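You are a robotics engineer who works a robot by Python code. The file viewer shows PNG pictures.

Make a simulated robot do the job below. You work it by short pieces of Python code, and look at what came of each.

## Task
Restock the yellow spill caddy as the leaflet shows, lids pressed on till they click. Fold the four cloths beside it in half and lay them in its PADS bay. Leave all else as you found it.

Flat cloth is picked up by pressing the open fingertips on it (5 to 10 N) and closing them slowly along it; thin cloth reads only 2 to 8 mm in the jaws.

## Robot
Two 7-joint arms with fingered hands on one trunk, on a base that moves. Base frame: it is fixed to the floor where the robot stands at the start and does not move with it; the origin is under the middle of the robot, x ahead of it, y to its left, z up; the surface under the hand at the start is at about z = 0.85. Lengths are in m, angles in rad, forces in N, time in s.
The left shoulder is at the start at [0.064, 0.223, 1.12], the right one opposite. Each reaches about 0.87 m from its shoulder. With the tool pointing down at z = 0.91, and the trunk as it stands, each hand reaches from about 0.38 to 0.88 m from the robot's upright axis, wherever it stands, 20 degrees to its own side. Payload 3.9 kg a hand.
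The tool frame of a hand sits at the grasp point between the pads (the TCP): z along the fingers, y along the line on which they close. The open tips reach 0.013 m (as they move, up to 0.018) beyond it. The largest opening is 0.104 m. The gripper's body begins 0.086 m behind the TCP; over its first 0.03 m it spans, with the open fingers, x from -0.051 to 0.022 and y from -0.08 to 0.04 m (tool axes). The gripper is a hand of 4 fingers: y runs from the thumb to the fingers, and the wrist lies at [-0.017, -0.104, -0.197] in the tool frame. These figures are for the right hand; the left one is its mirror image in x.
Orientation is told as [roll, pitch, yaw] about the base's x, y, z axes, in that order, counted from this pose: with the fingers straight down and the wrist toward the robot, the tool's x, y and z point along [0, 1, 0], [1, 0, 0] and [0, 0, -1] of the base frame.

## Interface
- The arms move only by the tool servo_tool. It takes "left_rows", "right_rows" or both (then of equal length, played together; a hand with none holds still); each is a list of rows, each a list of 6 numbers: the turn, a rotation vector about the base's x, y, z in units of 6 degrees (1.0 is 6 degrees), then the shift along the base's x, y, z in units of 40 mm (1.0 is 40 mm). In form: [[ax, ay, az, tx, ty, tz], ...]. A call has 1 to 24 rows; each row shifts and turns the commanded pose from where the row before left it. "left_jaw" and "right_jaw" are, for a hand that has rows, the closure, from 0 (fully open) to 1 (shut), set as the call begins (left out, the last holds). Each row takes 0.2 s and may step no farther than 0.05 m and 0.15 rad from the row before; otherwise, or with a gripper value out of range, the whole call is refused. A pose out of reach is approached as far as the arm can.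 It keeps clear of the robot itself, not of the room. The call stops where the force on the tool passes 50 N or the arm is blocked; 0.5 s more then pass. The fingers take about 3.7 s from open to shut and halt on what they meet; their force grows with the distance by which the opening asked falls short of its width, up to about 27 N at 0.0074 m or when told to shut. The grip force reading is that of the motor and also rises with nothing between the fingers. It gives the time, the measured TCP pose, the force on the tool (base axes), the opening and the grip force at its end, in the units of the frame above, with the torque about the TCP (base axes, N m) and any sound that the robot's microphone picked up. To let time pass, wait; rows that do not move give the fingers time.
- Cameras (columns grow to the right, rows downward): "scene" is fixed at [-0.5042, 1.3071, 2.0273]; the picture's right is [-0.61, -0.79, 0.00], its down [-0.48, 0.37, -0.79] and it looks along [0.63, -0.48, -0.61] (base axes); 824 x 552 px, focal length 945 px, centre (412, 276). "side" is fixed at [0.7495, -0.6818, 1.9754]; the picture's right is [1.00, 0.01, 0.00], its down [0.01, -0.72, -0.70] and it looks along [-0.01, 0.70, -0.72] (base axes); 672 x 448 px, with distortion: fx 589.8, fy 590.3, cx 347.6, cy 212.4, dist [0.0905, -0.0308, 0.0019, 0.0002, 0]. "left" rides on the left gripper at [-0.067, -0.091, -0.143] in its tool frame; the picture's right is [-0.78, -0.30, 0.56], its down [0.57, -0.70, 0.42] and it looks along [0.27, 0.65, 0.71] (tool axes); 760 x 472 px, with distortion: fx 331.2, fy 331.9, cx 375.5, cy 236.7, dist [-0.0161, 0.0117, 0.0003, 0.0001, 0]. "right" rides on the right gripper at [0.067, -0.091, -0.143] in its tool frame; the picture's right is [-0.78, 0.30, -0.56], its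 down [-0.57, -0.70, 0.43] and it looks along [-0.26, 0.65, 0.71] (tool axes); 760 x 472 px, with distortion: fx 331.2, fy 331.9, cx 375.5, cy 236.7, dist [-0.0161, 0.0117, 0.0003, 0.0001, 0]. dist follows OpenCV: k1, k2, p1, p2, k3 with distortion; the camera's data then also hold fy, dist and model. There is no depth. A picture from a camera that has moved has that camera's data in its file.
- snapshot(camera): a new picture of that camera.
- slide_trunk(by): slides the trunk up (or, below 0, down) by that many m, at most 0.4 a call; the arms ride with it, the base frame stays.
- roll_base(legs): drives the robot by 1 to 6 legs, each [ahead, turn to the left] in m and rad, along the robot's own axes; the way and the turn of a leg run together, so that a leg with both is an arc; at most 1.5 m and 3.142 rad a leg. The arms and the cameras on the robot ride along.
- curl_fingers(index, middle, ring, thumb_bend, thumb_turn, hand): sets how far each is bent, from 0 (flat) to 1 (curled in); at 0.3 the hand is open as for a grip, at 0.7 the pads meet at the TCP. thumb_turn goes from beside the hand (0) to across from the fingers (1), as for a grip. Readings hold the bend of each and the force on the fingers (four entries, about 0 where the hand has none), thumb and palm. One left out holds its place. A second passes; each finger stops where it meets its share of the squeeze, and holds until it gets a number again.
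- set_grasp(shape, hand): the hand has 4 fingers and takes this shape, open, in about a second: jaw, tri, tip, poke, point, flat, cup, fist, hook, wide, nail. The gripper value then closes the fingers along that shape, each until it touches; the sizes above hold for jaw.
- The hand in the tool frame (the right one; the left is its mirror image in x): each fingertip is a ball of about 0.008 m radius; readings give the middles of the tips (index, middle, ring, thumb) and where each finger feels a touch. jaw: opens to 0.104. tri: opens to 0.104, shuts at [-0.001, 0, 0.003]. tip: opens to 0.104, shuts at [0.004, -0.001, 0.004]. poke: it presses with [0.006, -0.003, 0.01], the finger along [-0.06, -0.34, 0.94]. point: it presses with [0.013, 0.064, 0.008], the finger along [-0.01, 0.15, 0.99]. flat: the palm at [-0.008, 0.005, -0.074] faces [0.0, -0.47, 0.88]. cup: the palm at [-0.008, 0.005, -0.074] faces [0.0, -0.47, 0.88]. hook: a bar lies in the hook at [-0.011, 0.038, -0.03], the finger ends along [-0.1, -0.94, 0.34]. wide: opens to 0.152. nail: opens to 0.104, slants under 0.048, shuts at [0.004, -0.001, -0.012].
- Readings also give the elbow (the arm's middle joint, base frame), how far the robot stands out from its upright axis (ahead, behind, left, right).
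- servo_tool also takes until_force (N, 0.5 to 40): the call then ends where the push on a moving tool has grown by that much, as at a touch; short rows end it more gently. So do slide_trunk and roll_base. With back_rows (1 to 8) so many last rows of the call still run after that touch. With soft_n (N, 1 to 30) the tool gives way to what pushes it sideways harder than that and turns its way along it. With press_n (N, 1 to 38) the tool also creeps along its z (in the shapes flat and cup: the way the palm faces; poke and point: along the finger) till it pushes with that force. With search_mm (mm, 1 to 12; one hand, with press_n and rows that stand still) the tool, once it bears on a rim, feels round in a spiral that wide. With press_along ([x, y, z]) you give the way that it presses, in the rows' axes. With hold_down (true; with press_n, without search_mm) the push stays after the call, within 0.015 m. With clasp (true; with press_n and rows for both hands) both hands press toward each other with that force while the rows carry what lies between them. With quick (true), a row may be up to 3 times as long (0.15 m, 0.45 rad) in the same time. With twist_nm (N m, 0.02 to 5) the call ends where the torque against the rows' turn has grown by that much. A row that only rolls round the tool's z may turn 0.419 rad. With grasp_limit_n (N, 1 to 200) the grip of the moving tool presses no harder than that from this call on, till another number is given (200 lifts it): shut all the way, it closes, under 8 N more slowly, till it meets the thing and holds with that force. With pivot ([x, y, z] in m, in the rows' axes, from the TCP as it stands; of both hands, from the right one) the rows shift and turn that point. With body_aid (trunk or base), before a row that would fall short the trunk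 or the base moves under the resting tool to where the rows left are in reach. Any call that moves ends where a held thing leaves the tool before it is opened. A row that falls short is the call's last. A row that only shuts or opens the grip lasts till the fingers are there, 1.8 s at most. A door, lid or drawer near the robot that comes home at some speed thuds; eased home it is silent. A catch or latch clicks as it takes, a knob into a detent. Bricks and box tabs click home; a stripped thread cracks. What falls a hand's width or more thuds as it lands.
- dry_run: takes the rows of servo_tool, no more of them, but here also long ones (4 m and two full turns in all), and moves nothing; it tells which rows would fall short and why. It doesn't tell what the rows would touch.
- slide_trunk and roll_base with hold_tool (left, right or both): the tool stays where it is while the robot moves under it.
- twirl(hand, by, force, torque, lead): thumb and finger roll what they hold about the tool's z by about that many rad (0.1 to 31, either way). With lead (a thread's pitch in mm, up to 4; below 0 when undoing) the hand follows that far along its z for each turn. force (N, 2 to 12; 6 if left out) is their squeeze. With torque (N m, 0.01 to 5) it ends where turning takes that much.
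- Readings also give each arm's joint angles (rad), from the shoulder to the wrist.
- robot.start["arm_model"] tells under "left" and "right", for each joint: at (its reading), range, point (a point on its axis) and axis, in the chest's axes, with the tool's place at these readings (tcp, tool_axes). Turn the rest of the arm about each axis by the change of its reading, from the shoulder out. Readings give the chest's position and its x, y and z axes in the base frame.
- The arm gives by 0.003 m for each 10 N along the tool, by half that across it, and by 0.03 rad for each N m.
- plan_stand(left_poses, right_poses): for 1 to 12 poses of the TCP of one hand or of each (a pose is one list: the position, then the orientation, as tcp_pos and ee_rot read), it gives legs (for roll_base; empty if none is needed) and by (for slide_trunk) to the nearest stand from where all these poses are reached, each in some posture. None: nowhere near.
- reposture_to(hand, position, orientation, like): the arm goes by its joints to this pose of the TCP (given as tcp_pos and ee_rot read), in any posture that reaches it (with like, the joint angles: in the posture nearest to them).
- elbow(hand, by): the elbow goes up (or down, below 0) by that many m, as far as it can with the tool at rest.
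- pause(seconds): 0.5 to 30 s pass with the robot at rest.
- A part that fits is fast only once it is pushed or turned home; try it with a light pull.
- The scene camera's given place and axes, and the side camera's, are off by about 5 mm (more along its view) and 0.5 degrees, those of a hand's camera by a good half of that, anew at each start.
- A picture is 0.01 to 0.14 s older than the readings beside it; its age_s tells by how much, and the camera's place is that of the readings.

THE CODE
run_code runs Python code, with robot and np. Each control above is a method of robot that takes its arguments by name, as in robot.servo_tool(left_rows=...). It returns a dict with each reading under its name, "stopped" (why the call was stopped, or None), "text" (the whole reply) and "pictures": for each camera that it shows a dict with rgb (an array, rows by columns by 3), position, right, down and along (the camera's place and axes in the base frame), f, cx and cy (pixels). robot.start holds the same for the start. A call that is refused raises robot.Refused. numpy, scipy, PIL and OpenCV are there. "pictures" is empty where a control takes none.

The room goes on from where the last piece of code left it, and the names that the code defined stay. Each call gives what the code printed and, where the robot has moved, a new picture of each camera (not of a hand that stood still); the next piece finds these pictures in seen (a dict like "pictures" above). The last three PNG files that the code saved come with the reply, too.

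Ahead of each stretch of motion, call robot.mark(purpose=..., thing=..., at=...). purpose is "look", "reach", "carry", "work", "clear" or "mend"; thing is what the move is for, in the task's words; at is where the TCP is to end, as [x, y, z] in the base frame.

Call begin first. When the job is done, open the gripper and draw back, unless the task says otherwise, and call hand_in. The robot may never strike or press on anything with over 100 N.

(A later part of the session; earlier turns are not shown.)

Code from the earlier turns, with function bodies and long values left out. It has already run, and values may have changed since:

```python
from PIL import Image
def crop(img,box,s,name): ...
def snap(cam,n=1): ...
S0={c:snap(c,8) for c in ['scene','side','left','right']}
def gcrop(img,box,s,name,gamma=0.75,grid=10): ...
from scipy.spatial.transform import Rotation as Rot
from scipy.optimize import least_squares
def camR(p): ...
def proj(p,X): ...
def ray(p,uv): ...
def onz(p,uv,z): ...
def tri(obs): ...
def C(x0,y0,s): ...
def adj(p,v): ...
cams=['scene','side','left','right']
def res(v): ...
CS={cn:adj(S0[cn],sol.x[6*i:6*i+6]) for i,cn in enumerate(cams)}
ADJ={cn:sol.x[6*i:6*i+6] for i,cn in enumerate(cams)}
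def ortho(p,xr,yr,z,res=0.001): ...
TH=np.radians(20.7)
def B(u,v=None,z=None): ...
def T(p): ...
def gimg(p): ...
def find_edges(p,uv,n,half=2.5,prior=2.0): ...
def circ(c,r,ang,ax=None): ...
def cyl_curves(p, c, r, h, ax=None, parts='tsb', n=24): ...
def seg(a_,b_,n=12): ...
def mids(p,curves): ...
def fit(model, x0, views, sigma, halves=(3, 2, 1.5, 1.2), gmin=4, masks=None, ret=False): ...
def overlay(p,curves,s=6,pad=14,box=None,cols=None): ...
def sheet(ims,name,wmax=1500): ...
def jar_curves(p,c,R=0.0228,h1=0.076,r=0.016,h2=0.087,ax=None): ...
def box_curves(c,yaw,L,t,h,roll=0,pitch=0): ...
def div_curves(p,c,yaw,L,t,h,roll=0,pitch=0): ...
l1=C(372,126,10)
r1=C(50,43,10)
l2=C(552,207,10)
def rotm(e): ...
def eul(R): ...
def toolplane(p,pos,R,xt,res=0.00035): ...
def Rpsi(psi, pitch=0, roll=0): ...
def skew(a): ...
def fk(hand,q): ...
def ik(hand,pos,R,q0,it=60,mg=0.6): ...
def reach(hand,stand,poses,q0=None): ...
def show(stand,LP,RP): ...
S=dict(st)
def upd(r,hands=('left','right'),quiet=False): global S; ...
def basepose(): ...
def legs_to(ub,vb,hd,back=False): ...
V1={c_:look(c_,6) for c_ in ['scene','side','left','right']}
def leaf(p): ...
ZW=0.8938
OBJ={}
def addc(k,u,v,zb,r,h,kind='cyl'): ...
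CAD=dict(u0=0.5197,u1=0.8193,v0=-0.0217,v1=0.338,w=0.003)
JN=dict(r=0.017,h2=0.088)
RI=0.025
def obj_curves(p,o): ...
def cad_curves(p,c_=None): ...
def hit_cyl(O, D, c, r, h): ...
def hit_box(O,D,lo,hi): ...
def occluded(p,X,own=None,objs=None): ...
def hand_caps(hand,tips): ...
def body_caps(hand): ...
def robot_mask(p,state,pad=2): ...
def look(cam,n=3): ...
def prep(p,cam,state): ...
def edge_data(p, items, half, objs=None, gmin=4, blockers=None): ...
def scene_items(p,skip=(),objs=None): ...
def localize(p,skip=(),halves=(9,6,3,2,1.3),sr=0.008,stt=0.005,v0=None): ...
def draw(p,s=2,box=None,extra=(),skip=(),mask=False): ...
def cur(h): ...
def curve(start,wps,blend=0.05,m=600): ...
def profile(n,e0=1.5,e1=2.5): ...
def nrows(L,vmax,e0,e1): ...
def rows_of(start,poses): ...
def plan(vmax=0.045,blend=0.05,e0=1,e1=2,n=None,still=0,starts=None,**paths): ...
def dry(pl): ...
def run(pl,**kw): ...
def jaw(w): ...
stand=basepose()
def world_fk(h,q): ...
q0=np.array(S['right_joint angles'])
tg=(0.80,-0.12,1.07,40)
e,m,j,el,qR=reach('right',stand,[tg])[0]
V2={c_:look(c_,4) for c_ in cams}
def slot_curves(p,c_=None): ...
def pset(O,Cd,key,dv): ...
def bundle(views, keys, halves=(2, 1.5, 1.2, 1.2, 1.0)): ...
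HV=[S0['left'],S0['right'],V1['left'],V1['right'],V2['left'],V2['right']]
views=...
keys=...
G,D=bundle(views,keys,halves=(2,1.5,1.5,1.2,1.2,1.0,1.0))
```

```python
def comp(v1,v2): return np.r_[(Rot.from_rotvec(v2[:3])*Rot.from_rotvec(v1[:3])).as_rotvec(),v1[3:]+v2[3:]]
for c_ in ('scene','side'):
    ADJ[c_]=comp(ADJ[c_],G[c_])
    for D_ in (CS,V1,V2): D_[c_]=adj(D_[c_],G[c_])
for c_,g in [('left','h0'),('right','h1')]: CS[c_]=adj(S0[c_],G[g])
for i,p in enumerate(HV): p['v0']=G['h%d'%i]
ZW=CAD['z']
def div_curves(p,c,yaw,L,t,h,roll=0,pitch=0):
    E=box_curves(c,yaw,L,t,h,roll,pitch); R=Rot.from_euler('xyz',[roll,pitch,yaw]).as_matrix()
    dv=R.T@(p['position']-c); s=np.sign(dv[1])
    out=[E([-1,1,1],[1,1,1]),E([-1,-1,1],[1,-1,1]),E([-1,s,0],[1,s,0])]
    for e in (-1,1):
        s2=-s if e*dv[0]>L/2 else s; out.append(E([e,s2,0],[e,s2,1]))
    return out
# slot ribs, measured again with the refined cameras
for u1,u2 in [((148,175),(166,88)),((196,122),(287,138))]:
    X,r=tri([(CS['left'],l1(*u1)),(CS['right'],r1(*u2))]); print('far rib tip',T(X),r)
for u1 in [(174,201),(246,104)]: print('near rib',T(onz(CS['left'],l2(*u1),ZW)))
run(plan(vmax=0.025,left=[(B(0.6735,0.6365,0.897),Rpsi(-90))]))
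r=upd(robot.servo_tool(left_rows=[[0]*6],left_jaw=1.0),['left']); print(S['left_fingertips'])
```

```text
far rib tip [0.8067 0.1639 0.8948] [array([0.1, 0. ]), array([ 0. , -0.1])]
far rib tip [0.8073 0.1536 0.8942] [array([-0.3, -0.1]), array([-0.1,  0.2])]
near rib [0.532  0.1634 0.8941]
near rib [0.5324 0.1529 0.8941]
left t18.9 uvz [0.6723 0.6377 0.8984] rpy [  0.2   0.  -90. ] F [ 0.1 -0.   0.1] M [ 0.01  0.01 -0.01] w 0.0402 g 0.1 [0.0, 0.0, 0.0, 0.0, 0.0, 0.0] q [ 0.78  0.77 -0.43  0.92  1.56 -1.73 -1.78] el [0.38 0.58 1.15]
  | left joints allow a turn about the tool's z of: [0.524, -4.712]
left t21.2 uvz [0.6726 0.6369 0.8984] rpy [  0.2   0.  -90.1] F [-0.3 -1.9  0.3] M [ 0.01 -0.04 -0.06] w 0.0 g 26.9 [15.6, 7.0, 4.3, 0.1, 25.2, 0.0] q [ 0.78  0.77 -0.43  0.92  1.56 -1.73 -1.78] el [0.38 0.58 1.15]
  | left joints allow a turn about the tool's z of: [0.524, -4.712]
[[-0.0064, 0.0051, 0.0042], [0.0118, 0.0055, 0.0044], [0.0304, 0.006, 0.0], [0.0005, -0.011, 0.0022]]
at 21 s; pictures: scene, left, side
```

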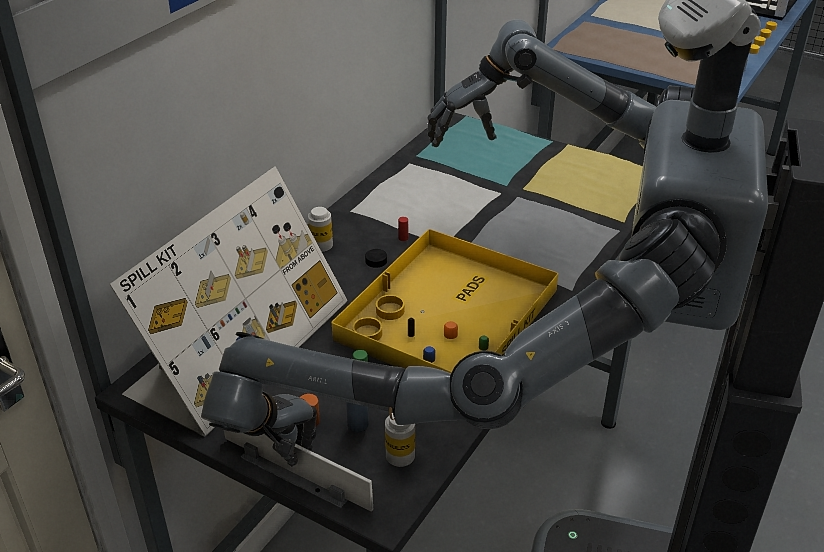

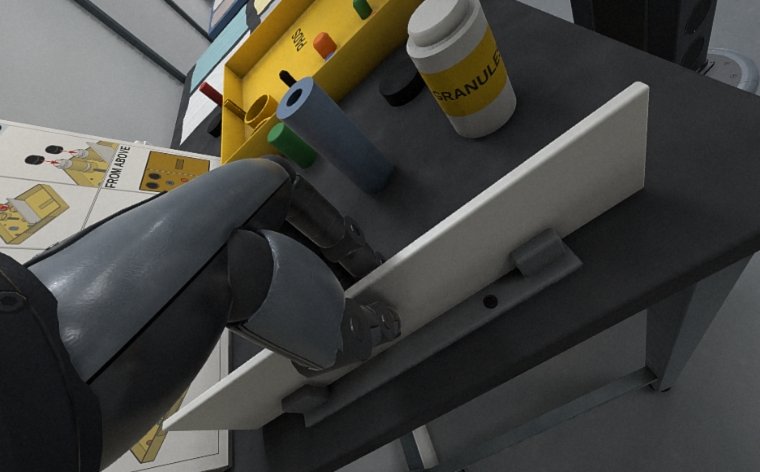

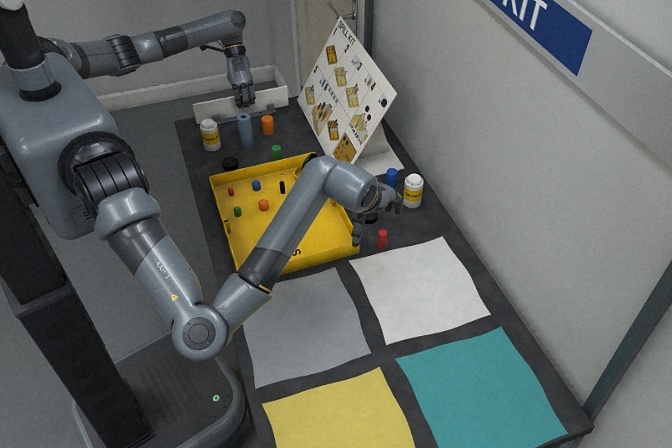

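```python
CMD={'left':(B(0.6728,0.6374,0.8981),Rpsi(-90)),'right':(B(*tg[:3]),Rpsi(tg[3]))}
def meas(h): return np.array(S[h+'_tcp_pos']),rotm(S[h+'_ee_rot'])
def cur(h): return CMD[h]
def apply_rows(start,rows):
    p,R=start
    for r_ in rows: R=Rot.from_rotvec(np.radians(6)*np.array(r_[:3])).as_matrix()@R; p=p+0.04*np.array(r_[3:])
    return p,R
def run(pl,quiet=False,**kw):
    n=len(next(iter(pl.values()))); hands=[k.split('_')[0] for k in pl]
    for i in range(0,n,24):
        r=robot.servo_tool(**{k:v[i:i+24] for k,v in pl.items()},**kw); upd(r,hands,quiet=((i+24<n or quiet) and not r.get('stopped')))
        for h in hands:
            CMD[h]=apply_rows(CMD[h],pl[h+'_rows'][i:i+24])
            dv=np.linalg.norm(CMD[h][0]-meas(h)[0])
            if r.get('stopped') or 'press_n' in kw or 'soft_n' in kw or (dv>0.004 and i+24>=n):
                print('  (%s: aim taken from the reading; it differed by %s)'%(h,T(meas(h)[0]-CMD[h][0]))); CMD[h]=meas(h)
        if r.get('stopped'): break
    return r
def hold(h,n=1): return {h+'_rows':[[0.]*6]*n}
_upd=upd
def fit_div(views,x0):
    o=OBJ['div']
    m=lambda x,i,p: div_curves(p,B(x[0],x[1],x[2]),TH+x[3],o['L'],o['t'],o['h'],x[4],x[5])
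    return fit2(m,x0,views,[0.004,0.004,0.004,0.02,0.05,0.02],'div'),m
def fit2(model,x0,views,sigma,own,halves=(7,4,2.5,1.5,1.2),objs=None,gmin=4):
    x=np.array(x0,float); x0=x.copy(); sigma=np.array(sigma,float)
    for half in halves:
        data=[]
        for i,p in enumerate(views):
            hf=half if p.get('hand') else min(half,2.5)
            X,e_,n,w,nm=edge_data(p,{own:model(x,i,p)},hf,objs,gmin); data.append((e_,n,w,max(0.3,hf/5)))
        def rs(z):
            xx=x0+z*sigma; r=[]
            for i,p in enumerate(views):
                uv,_=mids(p,model(xx,i,p)); e_,n,w,sc=data[i]; r.append(np.where(w>0,((uv-e_)*n).sum(1),0)*w/sc)
            return np.concatenate(r+[z])
        so=least_squares(rs,(x-x0)/sigma,loss='cauchy'); x=x0+so.x*sigma
    r=so.fun[:-len(x)]; q=[];i0=0
    for e_,n,w,sc in data:
        rr=r[i0:i0+len(w)][w>0.5]; i0+=len(w); q.append((len(rr),round(float(np.median(np.abs(rr))*sc),2) if len(rr) else -1))
    sd=np.sqrt(np.diag(np.linalg.pinv(so.jac.T@so.jac)))*sigma
    return x,q,sd
p=look('left'); q=localize(p,skip=('div',),v0=G['h4']); print(q['q'],T(q['v'][:3]),T(q['v'][3:]))
(x,qq,sd),m=fit_div([q,look('side')],[0.6792,0.6348,0.8539,0,0,0]); print(x,qq,sd); Vg=q; xg=x
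robot.mark(purpose='carry',thing='divider',at=B(0.664,0.162,0.90).tolist())
pl=plan(e0=3,e1=3,left=[(B(0.6728,0.636,1.035),None,0.07),(B(0.664,0.161,1.035),None,0.06),(B(0.664,0.161,0.958),None)],still=1)
dry({k:v[:24] for k,v in pl.items()}); print(len(pl['left_rows']))
run(pl);
```

```text
(372, 0.22, 0.88) [-0.0058 -0.0123  0.0012] [ 0.0008 -0.0024 -0.0032]
[ 0.6795  0.6349  0.854   0.0018 -0.0256 -0.0047] [(58, 0.15), (63, 0.16)] [0.0001 0.0001 0.0002 0.0009 0.0015 0.0016]
DRY {'left_rows': 19} every row is in reach
left fingertips at the last pose, as now bent (base frame): [[0.559, 0.378, 0.954], [0.577, 0.384, 0.954], [0.594, 0.39, 0.958], [0.56, 0.396, 0.956]]
19
left t25.2 uvz [0.6634 0.1606 0.9578] rpy [ -0.3   0.2 -89.9] F [-0.1  0.1 -0.8] M [ 0.   -0.02  0.01] w 0.0 g 27.0 [16.6, 5.4, 3.3, 0.1, 25.2, 0.0] q [ 0.8   0.44 -0.91  1.83  1.3  -1.31 -0.6 ] el [0.42 0.5  1.1 ]
  | left joints allow a turn about the tool's z of: [2.793, -2.269]
at 25 s; pictures: scene, left, side
```

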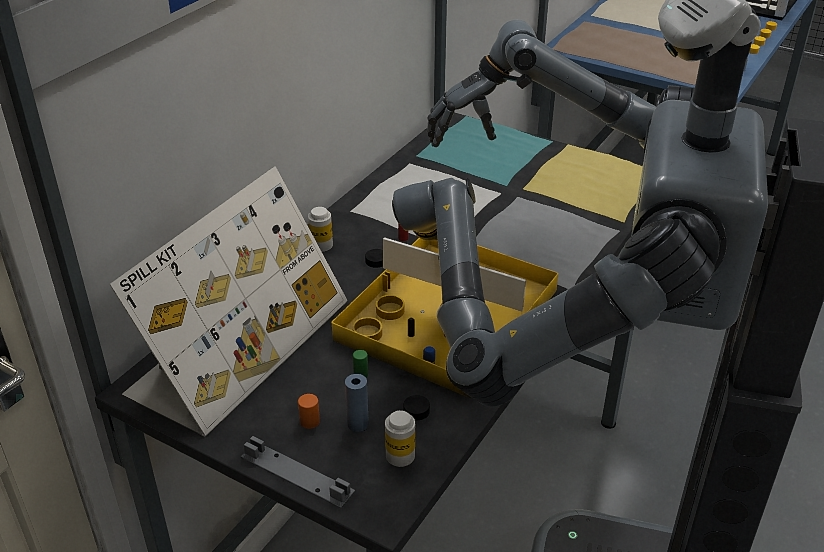

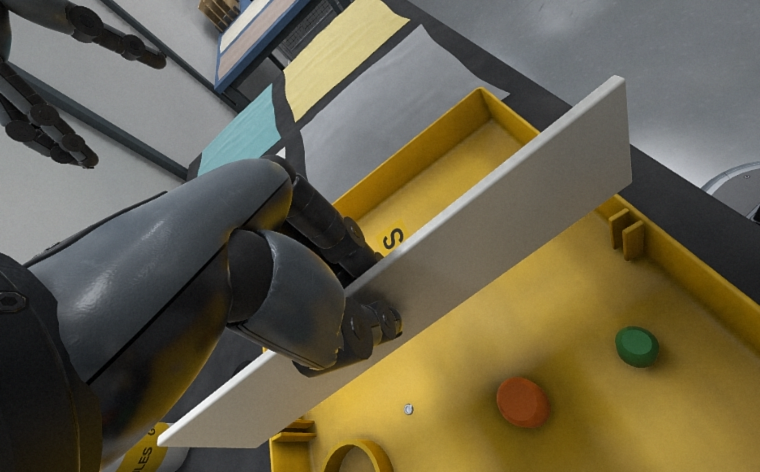

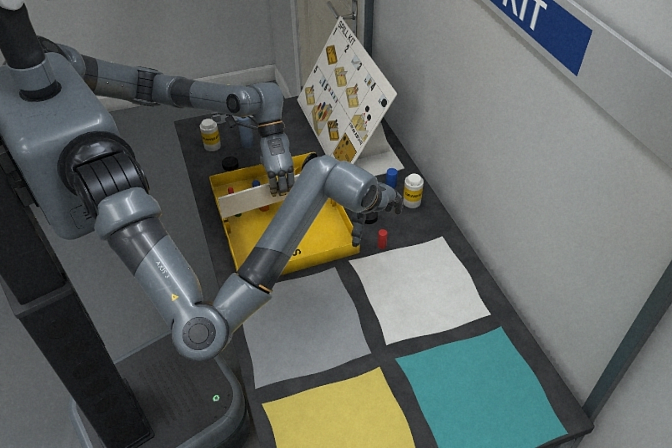

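```python
OBJ['div']['c']=B(0.670,0.158,0.9135)
V3={c_:look(c_,4) for c_ in cams}
qr=localize(V3['right'],skip=('div',),v0=G['h5'],halves=(3,2,1.3)); print('right',qr['q'],T(qr['v'][:3]),T(qr['v'][3:]))
ql=localize(V3['left'],skip=('div',),halves=(12,9,6,3,2,1.3)); print('left',ql['q'],T(ql['v'][:3]),T(ql['v'][3:]))
(x,qq,sd),m=fit_div([qr,V3['scene'],V3['side']],[0.670,0.156,0.913,0,-0.05,0]); print(x,qq,sd)
(x,qq,sd),m=fit_div([ql,qr,V3['scene'],V3['side']],x); print(x,qq,sd)
def ribs(v0=0.1585,gap=0.0076):
    out=[]
    for ua,ub in [(0.5227,0.5325),(0.817,0.8072)]:
        for s_ in (-1,1):
            va,vb=v0+s_*gap/2,v0+s_*(gap/2+0.003)
            out.append(B(np.array([[ua,va,ZW],[ub,va,ZW],[ub,vb,ZW],[ua,vb,ZW]])))
    return out
Image.fromarray(draw(ql,2,box=(140,50,760,472),extra=m(x,0,ql)+ribs(),skip=('div',))).save('c1.png')
sheet([draw(qr,4,box=(0,0,260,200),extra=m(x,0,qr)+ribs(),skip=('div',)),draw(V3['scene'],5,box=(360,225,550,345),extra=m(x,0,V3['scene'])+ribs(),skip=('div',))],'c2.png')
```

```text
right (312, 0.12, 0.95) [ 0.0013 -0.0045 -0.0125] [-0.002  -0.0017  0.0027]
left (93, 0.2, 0.94) [-0.0132  0.0011  0.002 ] [-0.0024 -0.0039  0.0005]
[ 0.6644  0.1608  0.9156  0.0597  0.0358 -0.0044] [(33, 0.15), (33, 0.07), (35, 0.2)] [0.0001 0.0002 0.0002 0.0014 0.0033 0.0015]
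[0.6646 0.1591 0.9168 0.072  0.0324 0.0053] [(63, 0.14), (33, 0.22), (38, 0.22), (31, 0.23)] [0.0001 0.0001 0.0001 0.0005 0.0013 0.0008]
at 25 s; pictures: c1.png, c2.png
```

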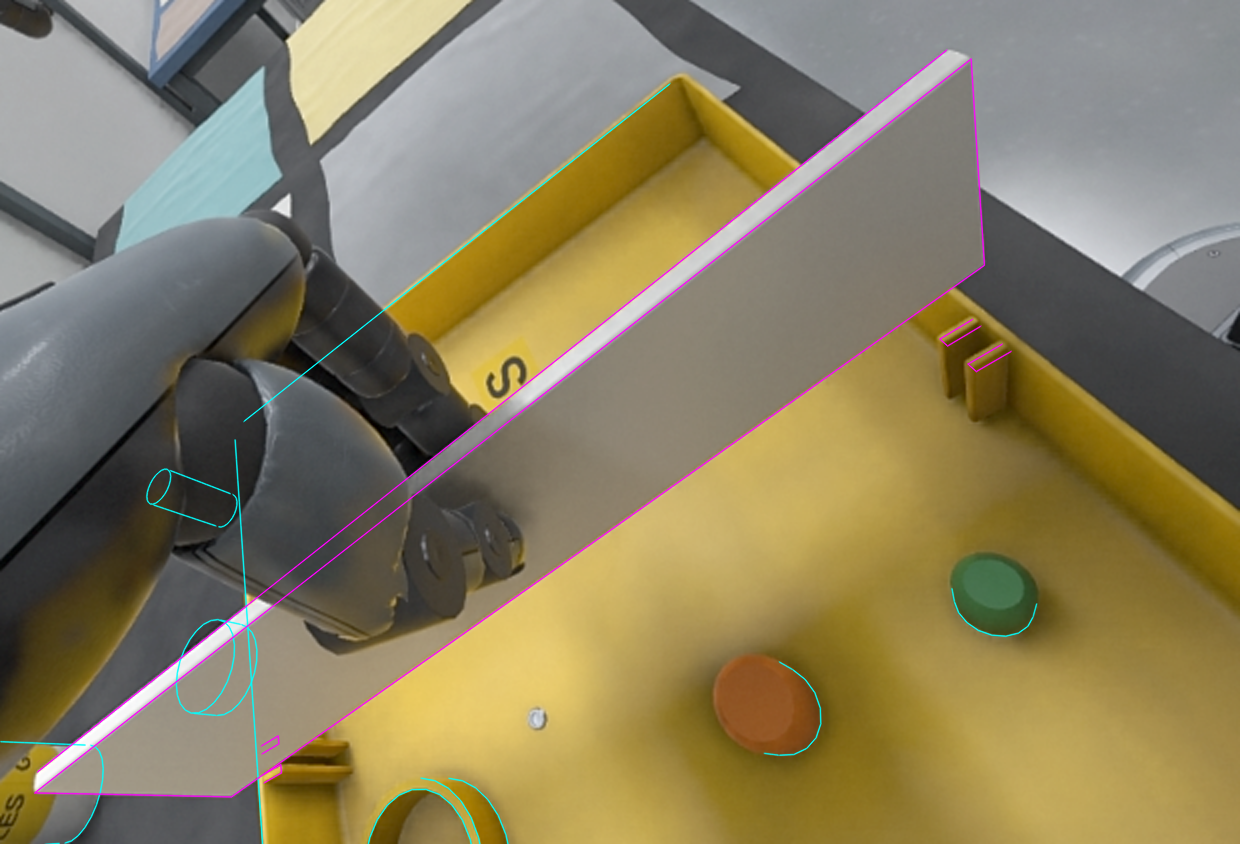

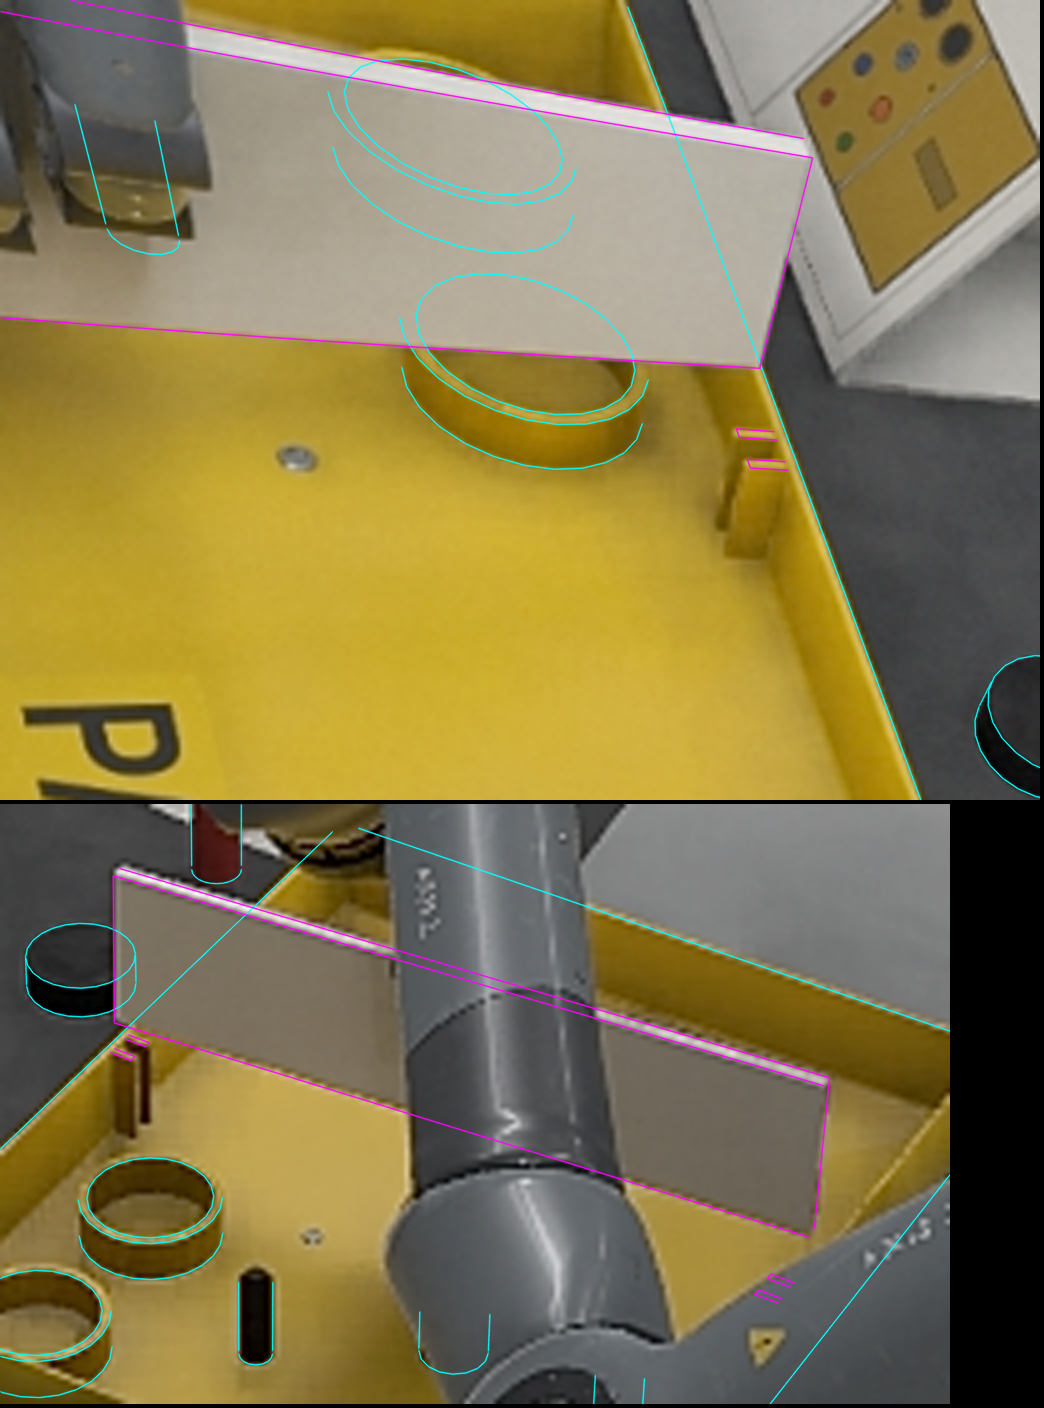

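```python
SL=dict(v=0.1585,gap=0.0076,t=0.003,un=0.5325,uf=0.8072)
def rib_curves(p,s=None):
    s=SL if s is None else s; out=[]
    for ua,ub,vv in [(0.5235,s['un'],s.get('vn',s['v'])),(0.8162,s['uf'],s.get('vf',s['v']))]:
        for sg_ in (-1,1):
            for v_ in (vv+sg_*s['gap']/2,vv+sg_*(s['gap']/2+s['t'])): out.append(seg(B(ua,v_,ZW),B(ub-np.sign(ub-ua)*0.001,v_,ZW),5))
    return out
PEGT=dict(ch=0.003,h=0.0235)
def obj_curves(p,o):
    k=o['kind']; ax=o.get('ax')
    if k=='cyl': return cyl_curves(p,o['c'],o['r'],o['h'],ax)
    if k=='peg':
        out=cyl_curves(p,o['c'],o['r'],o['h']-0.002,ax,parts='sb',n=16)
        if 'rt' in o and p.get('hand'): out+=cyl_curves(p,o['c'],o['rt'],o['ht'],parts='t',n=16)
        return out
    if k=='jar': return jar_curves(p,o['c'],o['r'],o['h'],JN['r'],JN['h2'],ax)
    if k=='ring': return cyl_curves(p,o['c'],o['r'],o['h'],parts='bn')+cyl_curves(p,o['c'],o.get('ri',RI),o['h'],parts='t')
    if k=='div': return div_curves(p,o['c'],o['yaw'],o['L'],o['t'],o['h'],o['roll'],o['pitch'])
L0=CS['left']
for k in ('orP','blP','grP','rdP'):
    o=OBJ[k]; m_=lambda x,i,p: cyl_curves(p,o['c'],x[0],x[1],parts='t')
    xx,qq,sd=fit2(m_,[o['r']-0.003,0.0235],[L0],[0.002,0.002],k,halves=(2.5,2,1.5,1.2)); print(k,xx,o['r']-xx[0],qq); o['rt'],o['ht']=xx
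m_=lambda x,i,p: rib_curves(p,dict(SL,vn=x[0],vf=x[1],gap=x[2],t=x[3]))
xx,qq,sd=fit2(m_,[0.1585,0.1585,0.0076,0.003],[CS['left'],CS['right'],adj(V2['right'],G['h5'])],[0.001]*4,'cad',halves=(1.5,1.2,1),objs={}); print(xx,qq,sd)
OBJ['div'].update(c=B(x[0],x[1],x[2]),yaw=TH+x[3],roll=x[4],pitch=x[5])
ql=localize(V3['left'],skip=('div',),halves=(3,2,1.5,1.3),v0=ql['v']); print('left',ql['q'],T(ql['v'][:3]),T(ql['v'][3:]))
xx,qq,sd=fit2(m_,[0.1585,0.1585,0.0076,0.003],[ql],[0.001]*4,'cad',halves=(2.5,1.5,1.2,1)); print(xx,qq,sd)
(x2,qq,sd),m=fit_div([ql,qr,V3['scene'],V3['side']],x); print(x2,qq,sd)
for vs in ([ql],[qr,V3['scene']],[V3['scene'],V3['side']]):
    (x3,qq,sd),m=fit_div(vs,x2); print(x3,qq,sd)
sheet([draw(ql,8,box=(590,180,700,280),extra=m(x2,0,ql)+rib_curves(ql),skip=('div',)),draw(ql,6,box=(240,400,340,470),extra=m(x2,0,ql)+rib_curves(ql),skip=('div',)),draw(ql,4,box=(300,310,680,470),skip=('div',))],'c1.png',1540)
```

```text
orP [0.0105 0.0246] 0.0027018657328312205 [(24, 0.12)]
blP [0.0085 0.0242] 0.002565089551426614 [(23, 0.16)]
grP [0.0067 0.0254] 0.002360806977235225 [(23, 0.14)]
rdP [0.0049 0.0255] 0.002285661127539503 [(24, 0.16)]
[0.1577 0.1587 0.0077 0.0027] [(40, 0.18), (20, 0.09), (20, 0.11)] [0.0001 0.0001 0.0001 0.0001]
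left (120, 0.23, 0.86) [-0.0129  0.0012  0.0021] [-0.0024 -0.004   0.0005]
[0.1571 0.1586 0.0079 0.0027] [(25, 0.06)] [0.0001 0.0001 0.0001 0.0001]
[0.6646 0.1591 0.9169 0.0721 0.0328 0.0054] [(63, 0.14), (33, 0.2), (38, 0.2), (31, 0.22)] [0.0001 0.0001 0.0001 0.0005 0.0013 0.0008]
[0.6649 0.1591 0.917  0.0706 0.0303 0.0067] [(63, 0.11)] [0.0002 0.0001 0.0002 0.0015 0.0016 0.0019]
[0.6644 0.1594 0.9171 0.0689 0.0415 0.0043] [(33, 0.12), (38, 0.08)] [0.0001 0.0002 0.0002 0.0017 0.0031 0.0017]
[0.6648 0.1591 0.9171 0.0656 0.0402 0.0053] [(38, 0.06), (32, 0.17)] [0.0002 0.0003 0.0003 0.0023 0.007  0.0023]
at 25 s; pictures: c1.png
```

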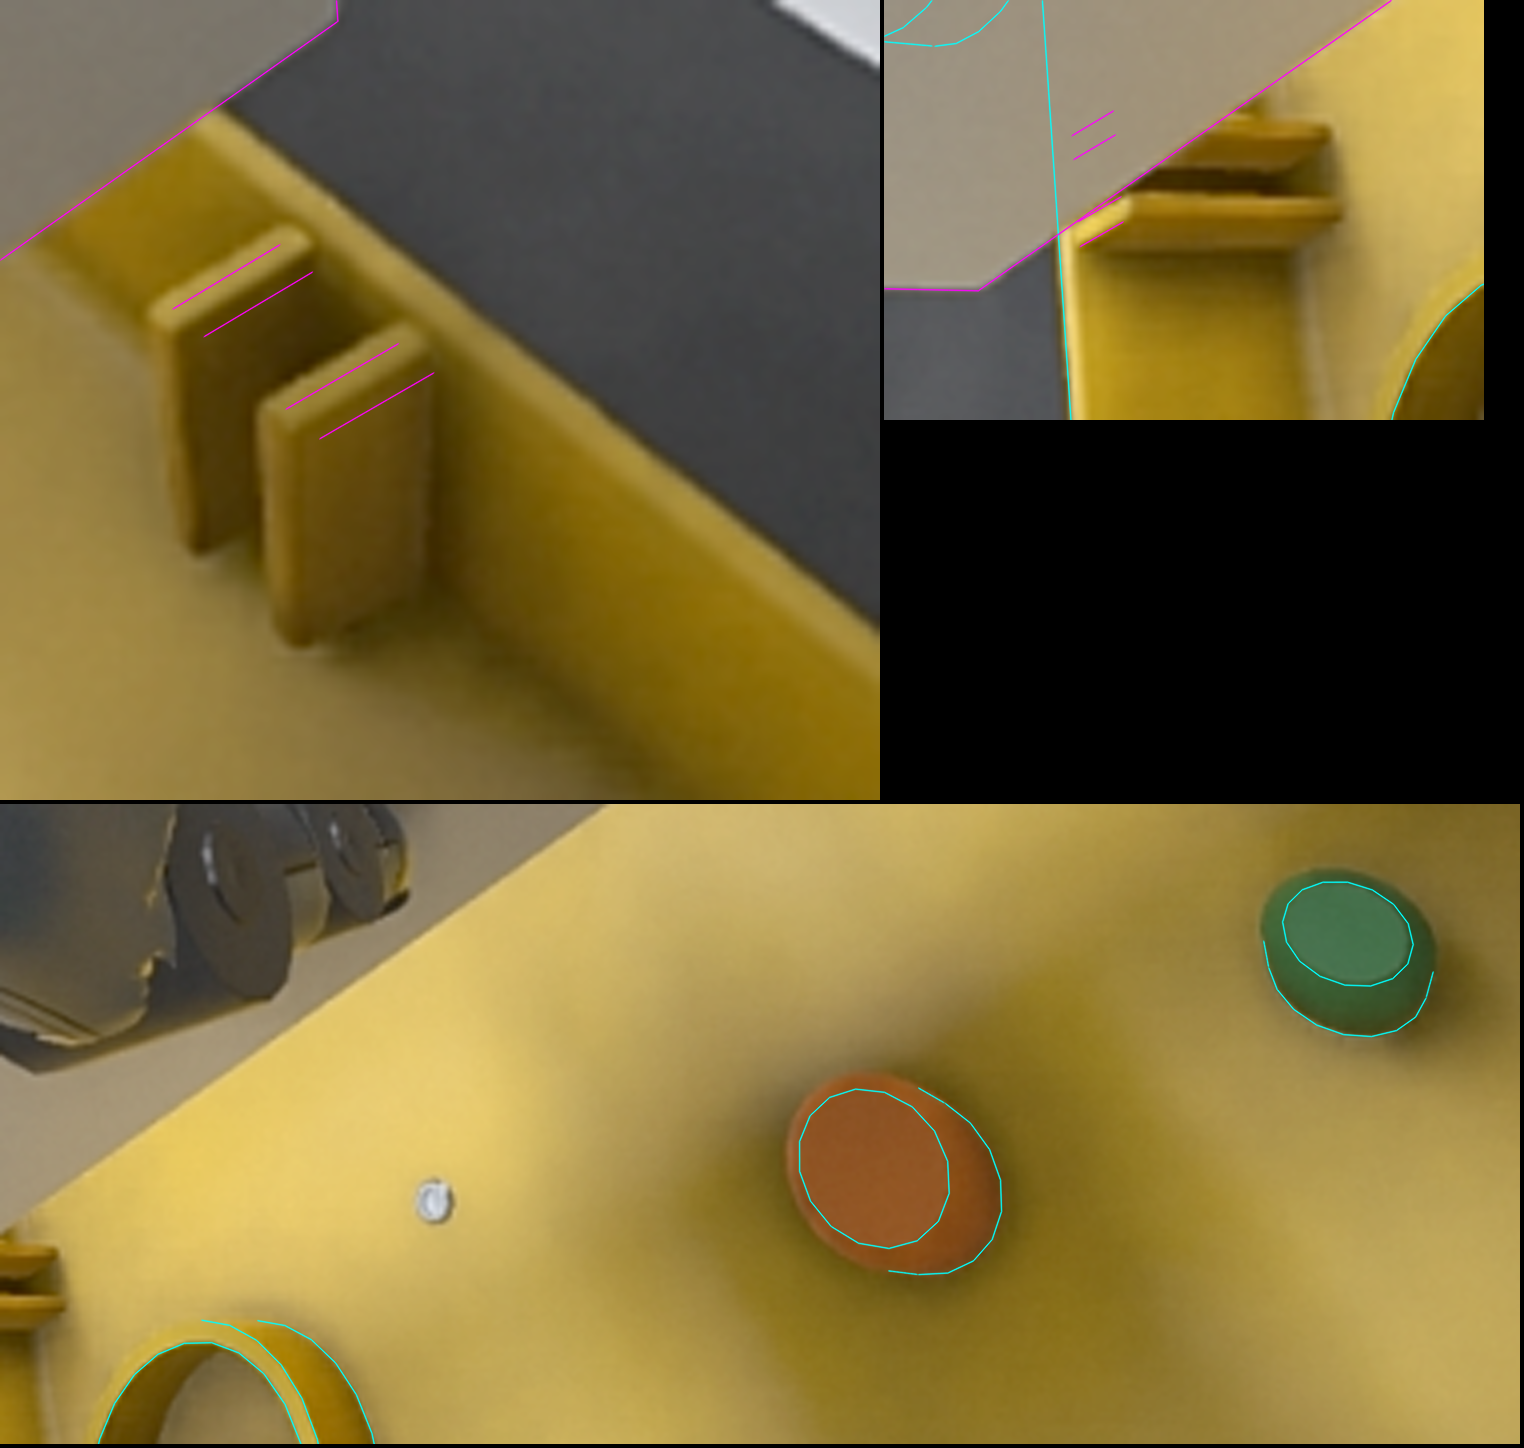

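```python
def retarget(h,c0,R0_,c1,R1_):
    dR=R1_@R0_.T; p,R=CMD[h]; return c1+dR@(p-c0),dR@R
def divR(x): return Rot.from_euler('xyz',[x[4],x[5],TH+x[3]]).as_matrix()
xt=[0.6698,0.1582,0.8985,0.003,0,0]
tgt=retarget('left',B(*x2[:3]),divR(x2),B(*xt[:3]),divR(xt))
run(plan(vmax=0.012,left=[tgt],still=2))
def meas_div(x0,skip=('div',)):
    global ql,qr
    OBJ['div'].update(c=B(*x0[:3]),yaw=TH+x0[3],roll=x0[4],pitch=x0[5])
    Vv={c_:look(c_,3) for c_ in cams}
    qr=localize(Vv['right'],skip=skip,v0=qr['v'],halves=(2,1.3)); ql=localize(Vv['left'],skip=skip,halves=(4,3,2,1.3),v0=ql['v']); print(qr['q'],ql['q'],T(ql['v'][:3]),T(ql['v'][3:]))
    (x,qq,sd),m=fit_div([ql,qr,Vv['scene'],Vv['side']],x0); print(x,qq)
    for vs in ([ql],[qr,Vv['scene']]): print('   ',fit_div(vs,x)[0][0])
    sheet([draw(ql,8,box=(590,130,700,250),extra=m(x,0,ql)+rib_curves(ql),skip=skip),draw(ql,6,box=(200,390,320,470),extra=m(x,0,ql)+rib_curves(ql),skip=skip),draw(qr,8,box=(140,50,230,150),extra=m(x,0,qr)+rib_curves(qr),skip=skip)],'c1.png',1640)
    return x
x4=meas_div(xt)
```

```text
left t26.2 uvz [0.6687 0.1616 0.9395] rpy [  0.4  -1.9 -94. ] F [ 0.  -0.2 -0.9] M [ 0.04 -0.    0.  ] w 0.0 g 27.2 [16.7, 5.3, 3.3, 0.0, 25.2, 0.0] q [ 0.79  0.42 -0.91  1.76  1.35 -1.29 -0.74] el [0.42 0.49 1.1 ]
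  | left joints allow a turn about the tool's z of: [2.618, -2.269]
(311, 0.12, 0.97) (119, 0.34, 0.81) [-0.0109  0.0034  0.0027] [-0.0019 -0.0046  0.0008]
[ 0.6706  0.1579  0.8983  0.0042 -0.0017 -0.0072] [(63, 0.12), (34, 0.28), (30, 0.14), (38, 0.17)]
    [ 0.6708  0.158   0.8983  0.0022 -0.0019 -0.0041]
    [ 0.6706  0.1586  0.8981 -0.0004 -0.0016 -0.0092]
at 26 s; pictures: scene, left, side, c1.png
```

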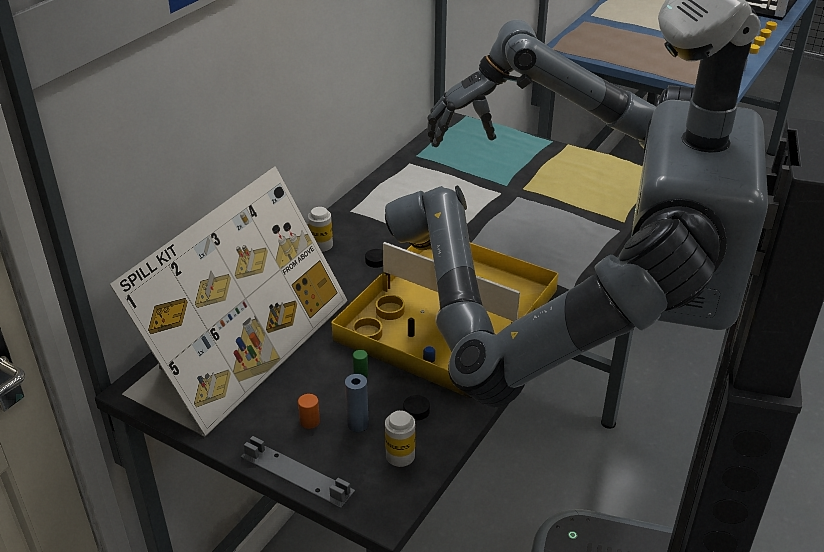

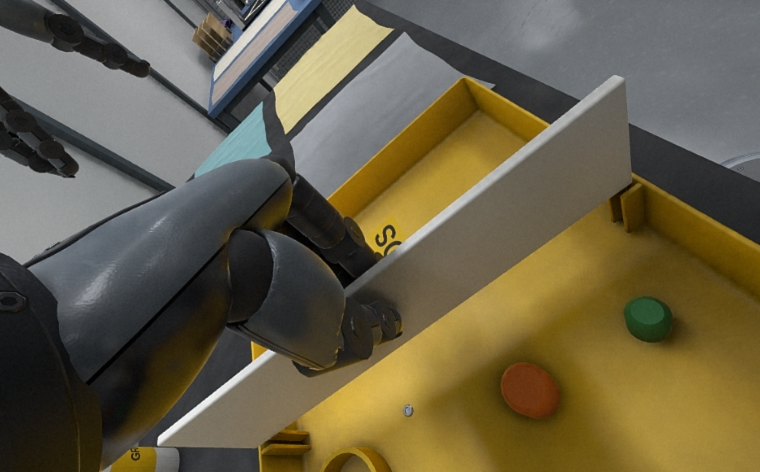

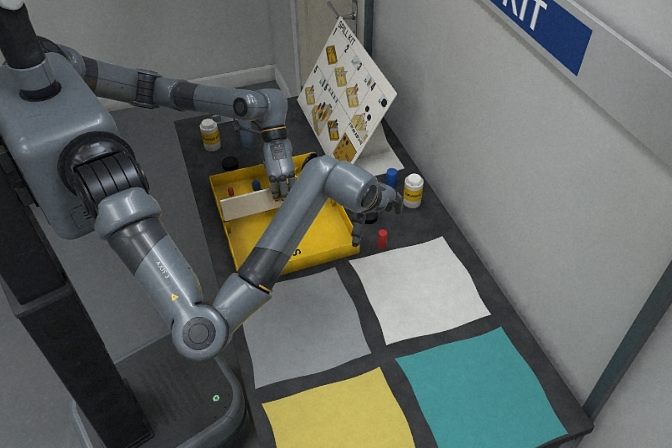

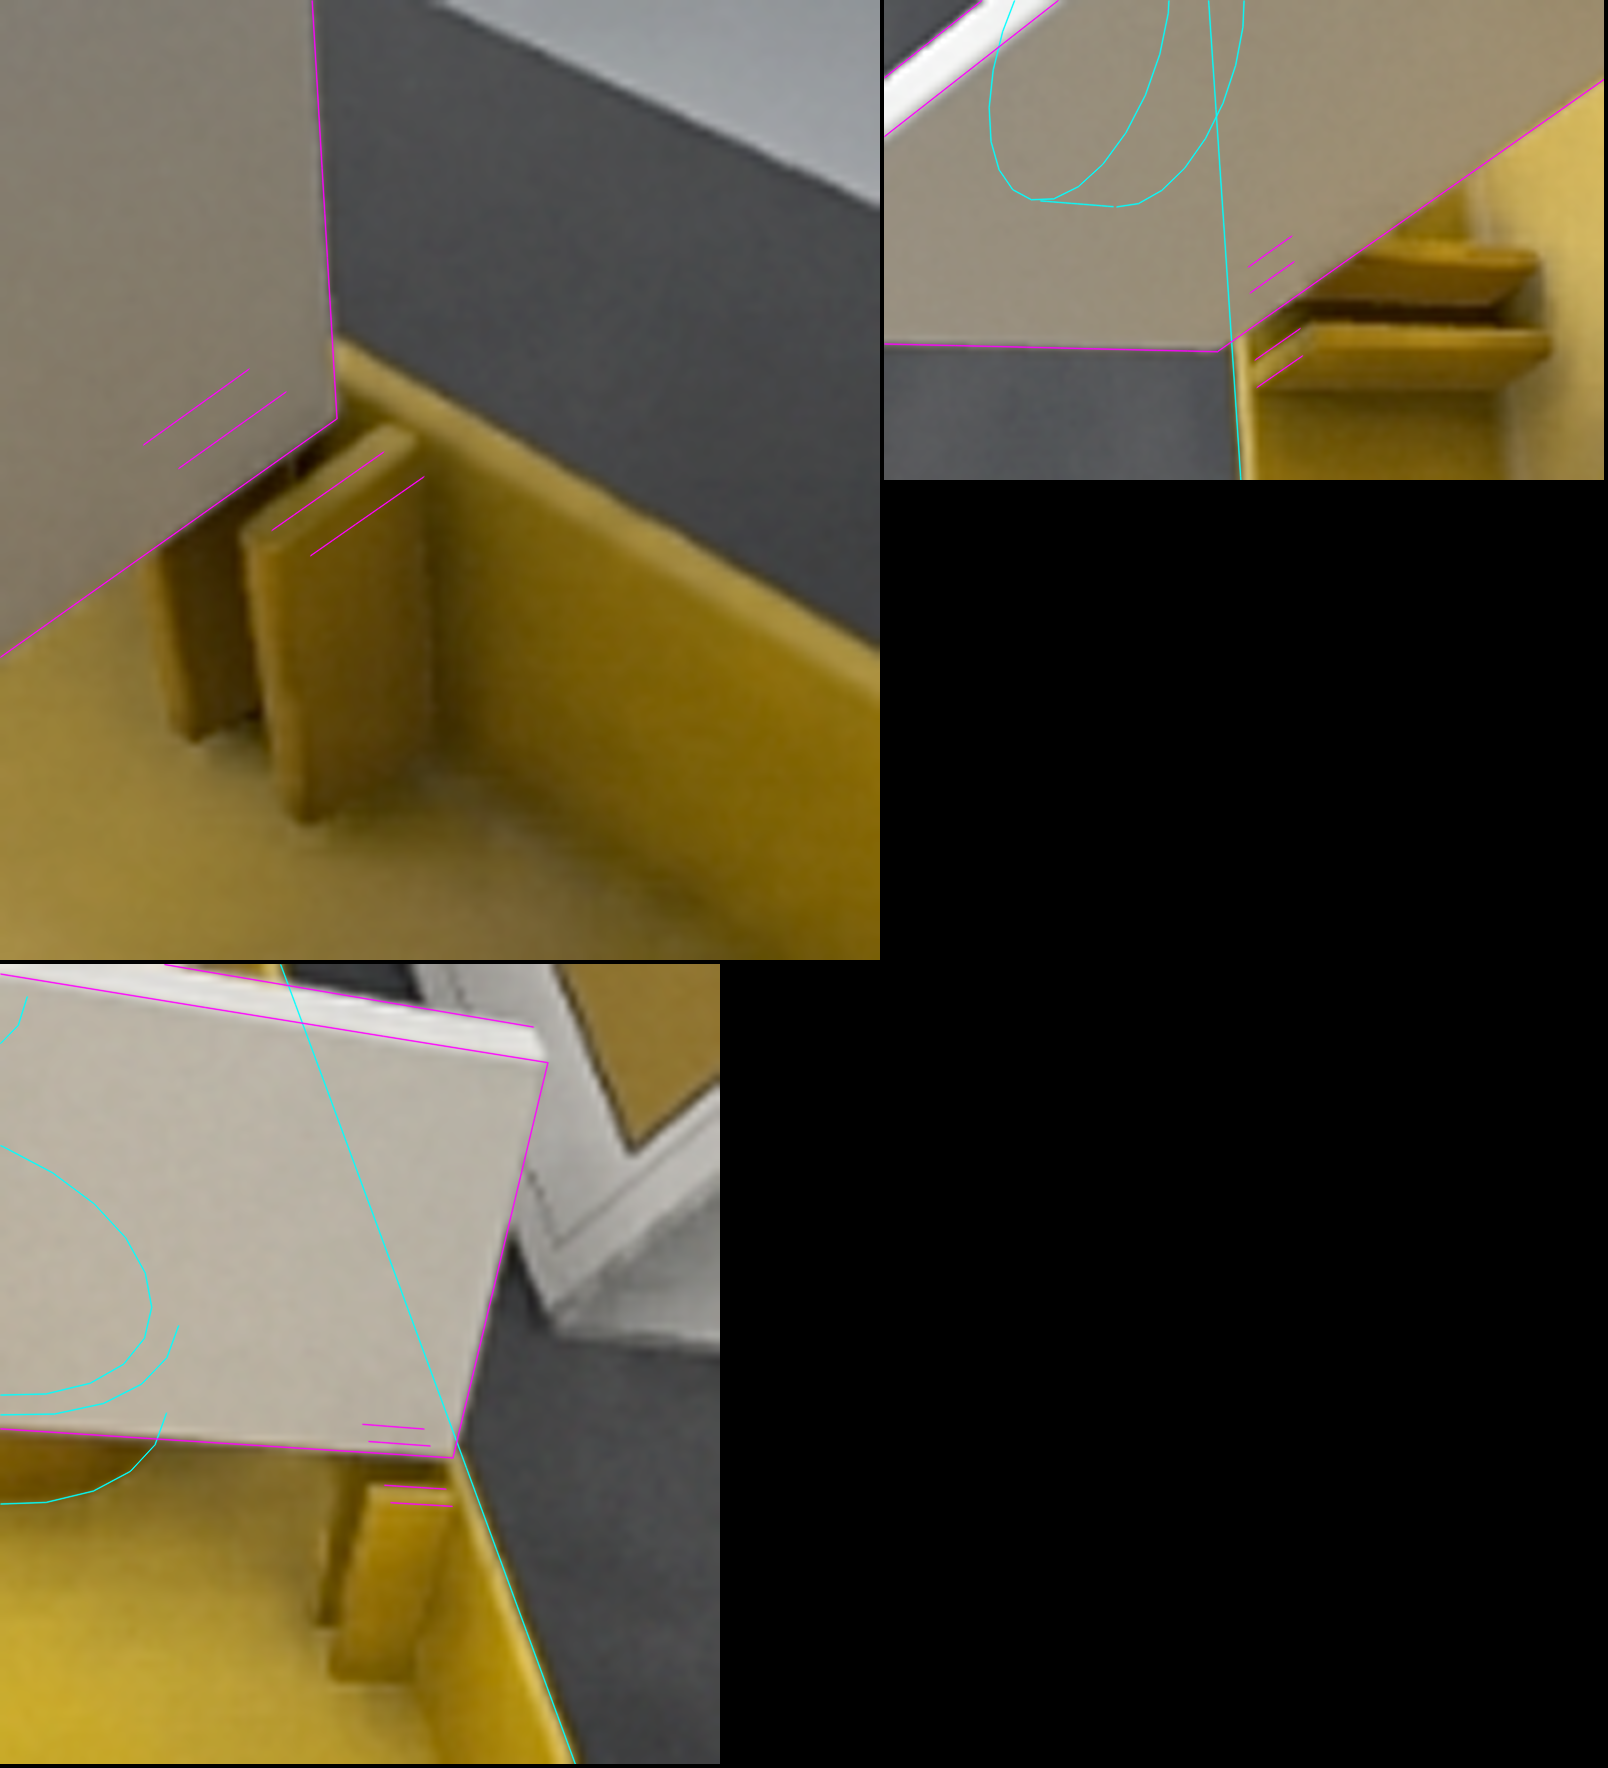

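```python
xa=[0.6706,0.1582,0.8983,0.001,-0.002,-0.006]
t1=retarget('left',B(*xa[:3]),divR(xa),B(0.6699,0.1579,0.8965),divR([0,0,0,0.004,0,0]))
pl={'left_rows':rows_of(CMD['left'],[t1,t1]+[(t1[0]-[0,0,dz],t1[1]) for dz in list(np.arange(0.002,0.009,0.002))+list(np.arange(0.012,0.049,0.004))])}
run(pl,until_force=6);
```

```text
STOPPED: stopped in row 16 (left hand): the force on the tool changed by as much as was asked; the commanded pose now lies on the row's line, as far along as the tool got
left t30.1 uvz [0.6684 0.161  0.8954] rpy [  0.1  -1.4 -94. ] F [-0.1  0.1  1.2] M [ 0.03 -0.    0.  ] w 0.0 g 26.6 [16.7, 5.6, 3.2, 0.1, 25.8, 0.0] q [ 0.75  0.39 -0.96  1.68  1.32 -1.24 -0.8 ] el [0.41 0.49 1.08]
  | left joints allow a turn about the tool's z of: [2.618, -2.094]
  | stopped in row 16 (left hand): the force on the tool changed by as much as was asked; the commanded pose now lies on the row's line, as far along as the tool got
  (left: aim taken from the reading; it differed by [-0.0003 -0.0001  0.0056])
at 30 s; pictures: scene, left, side
```

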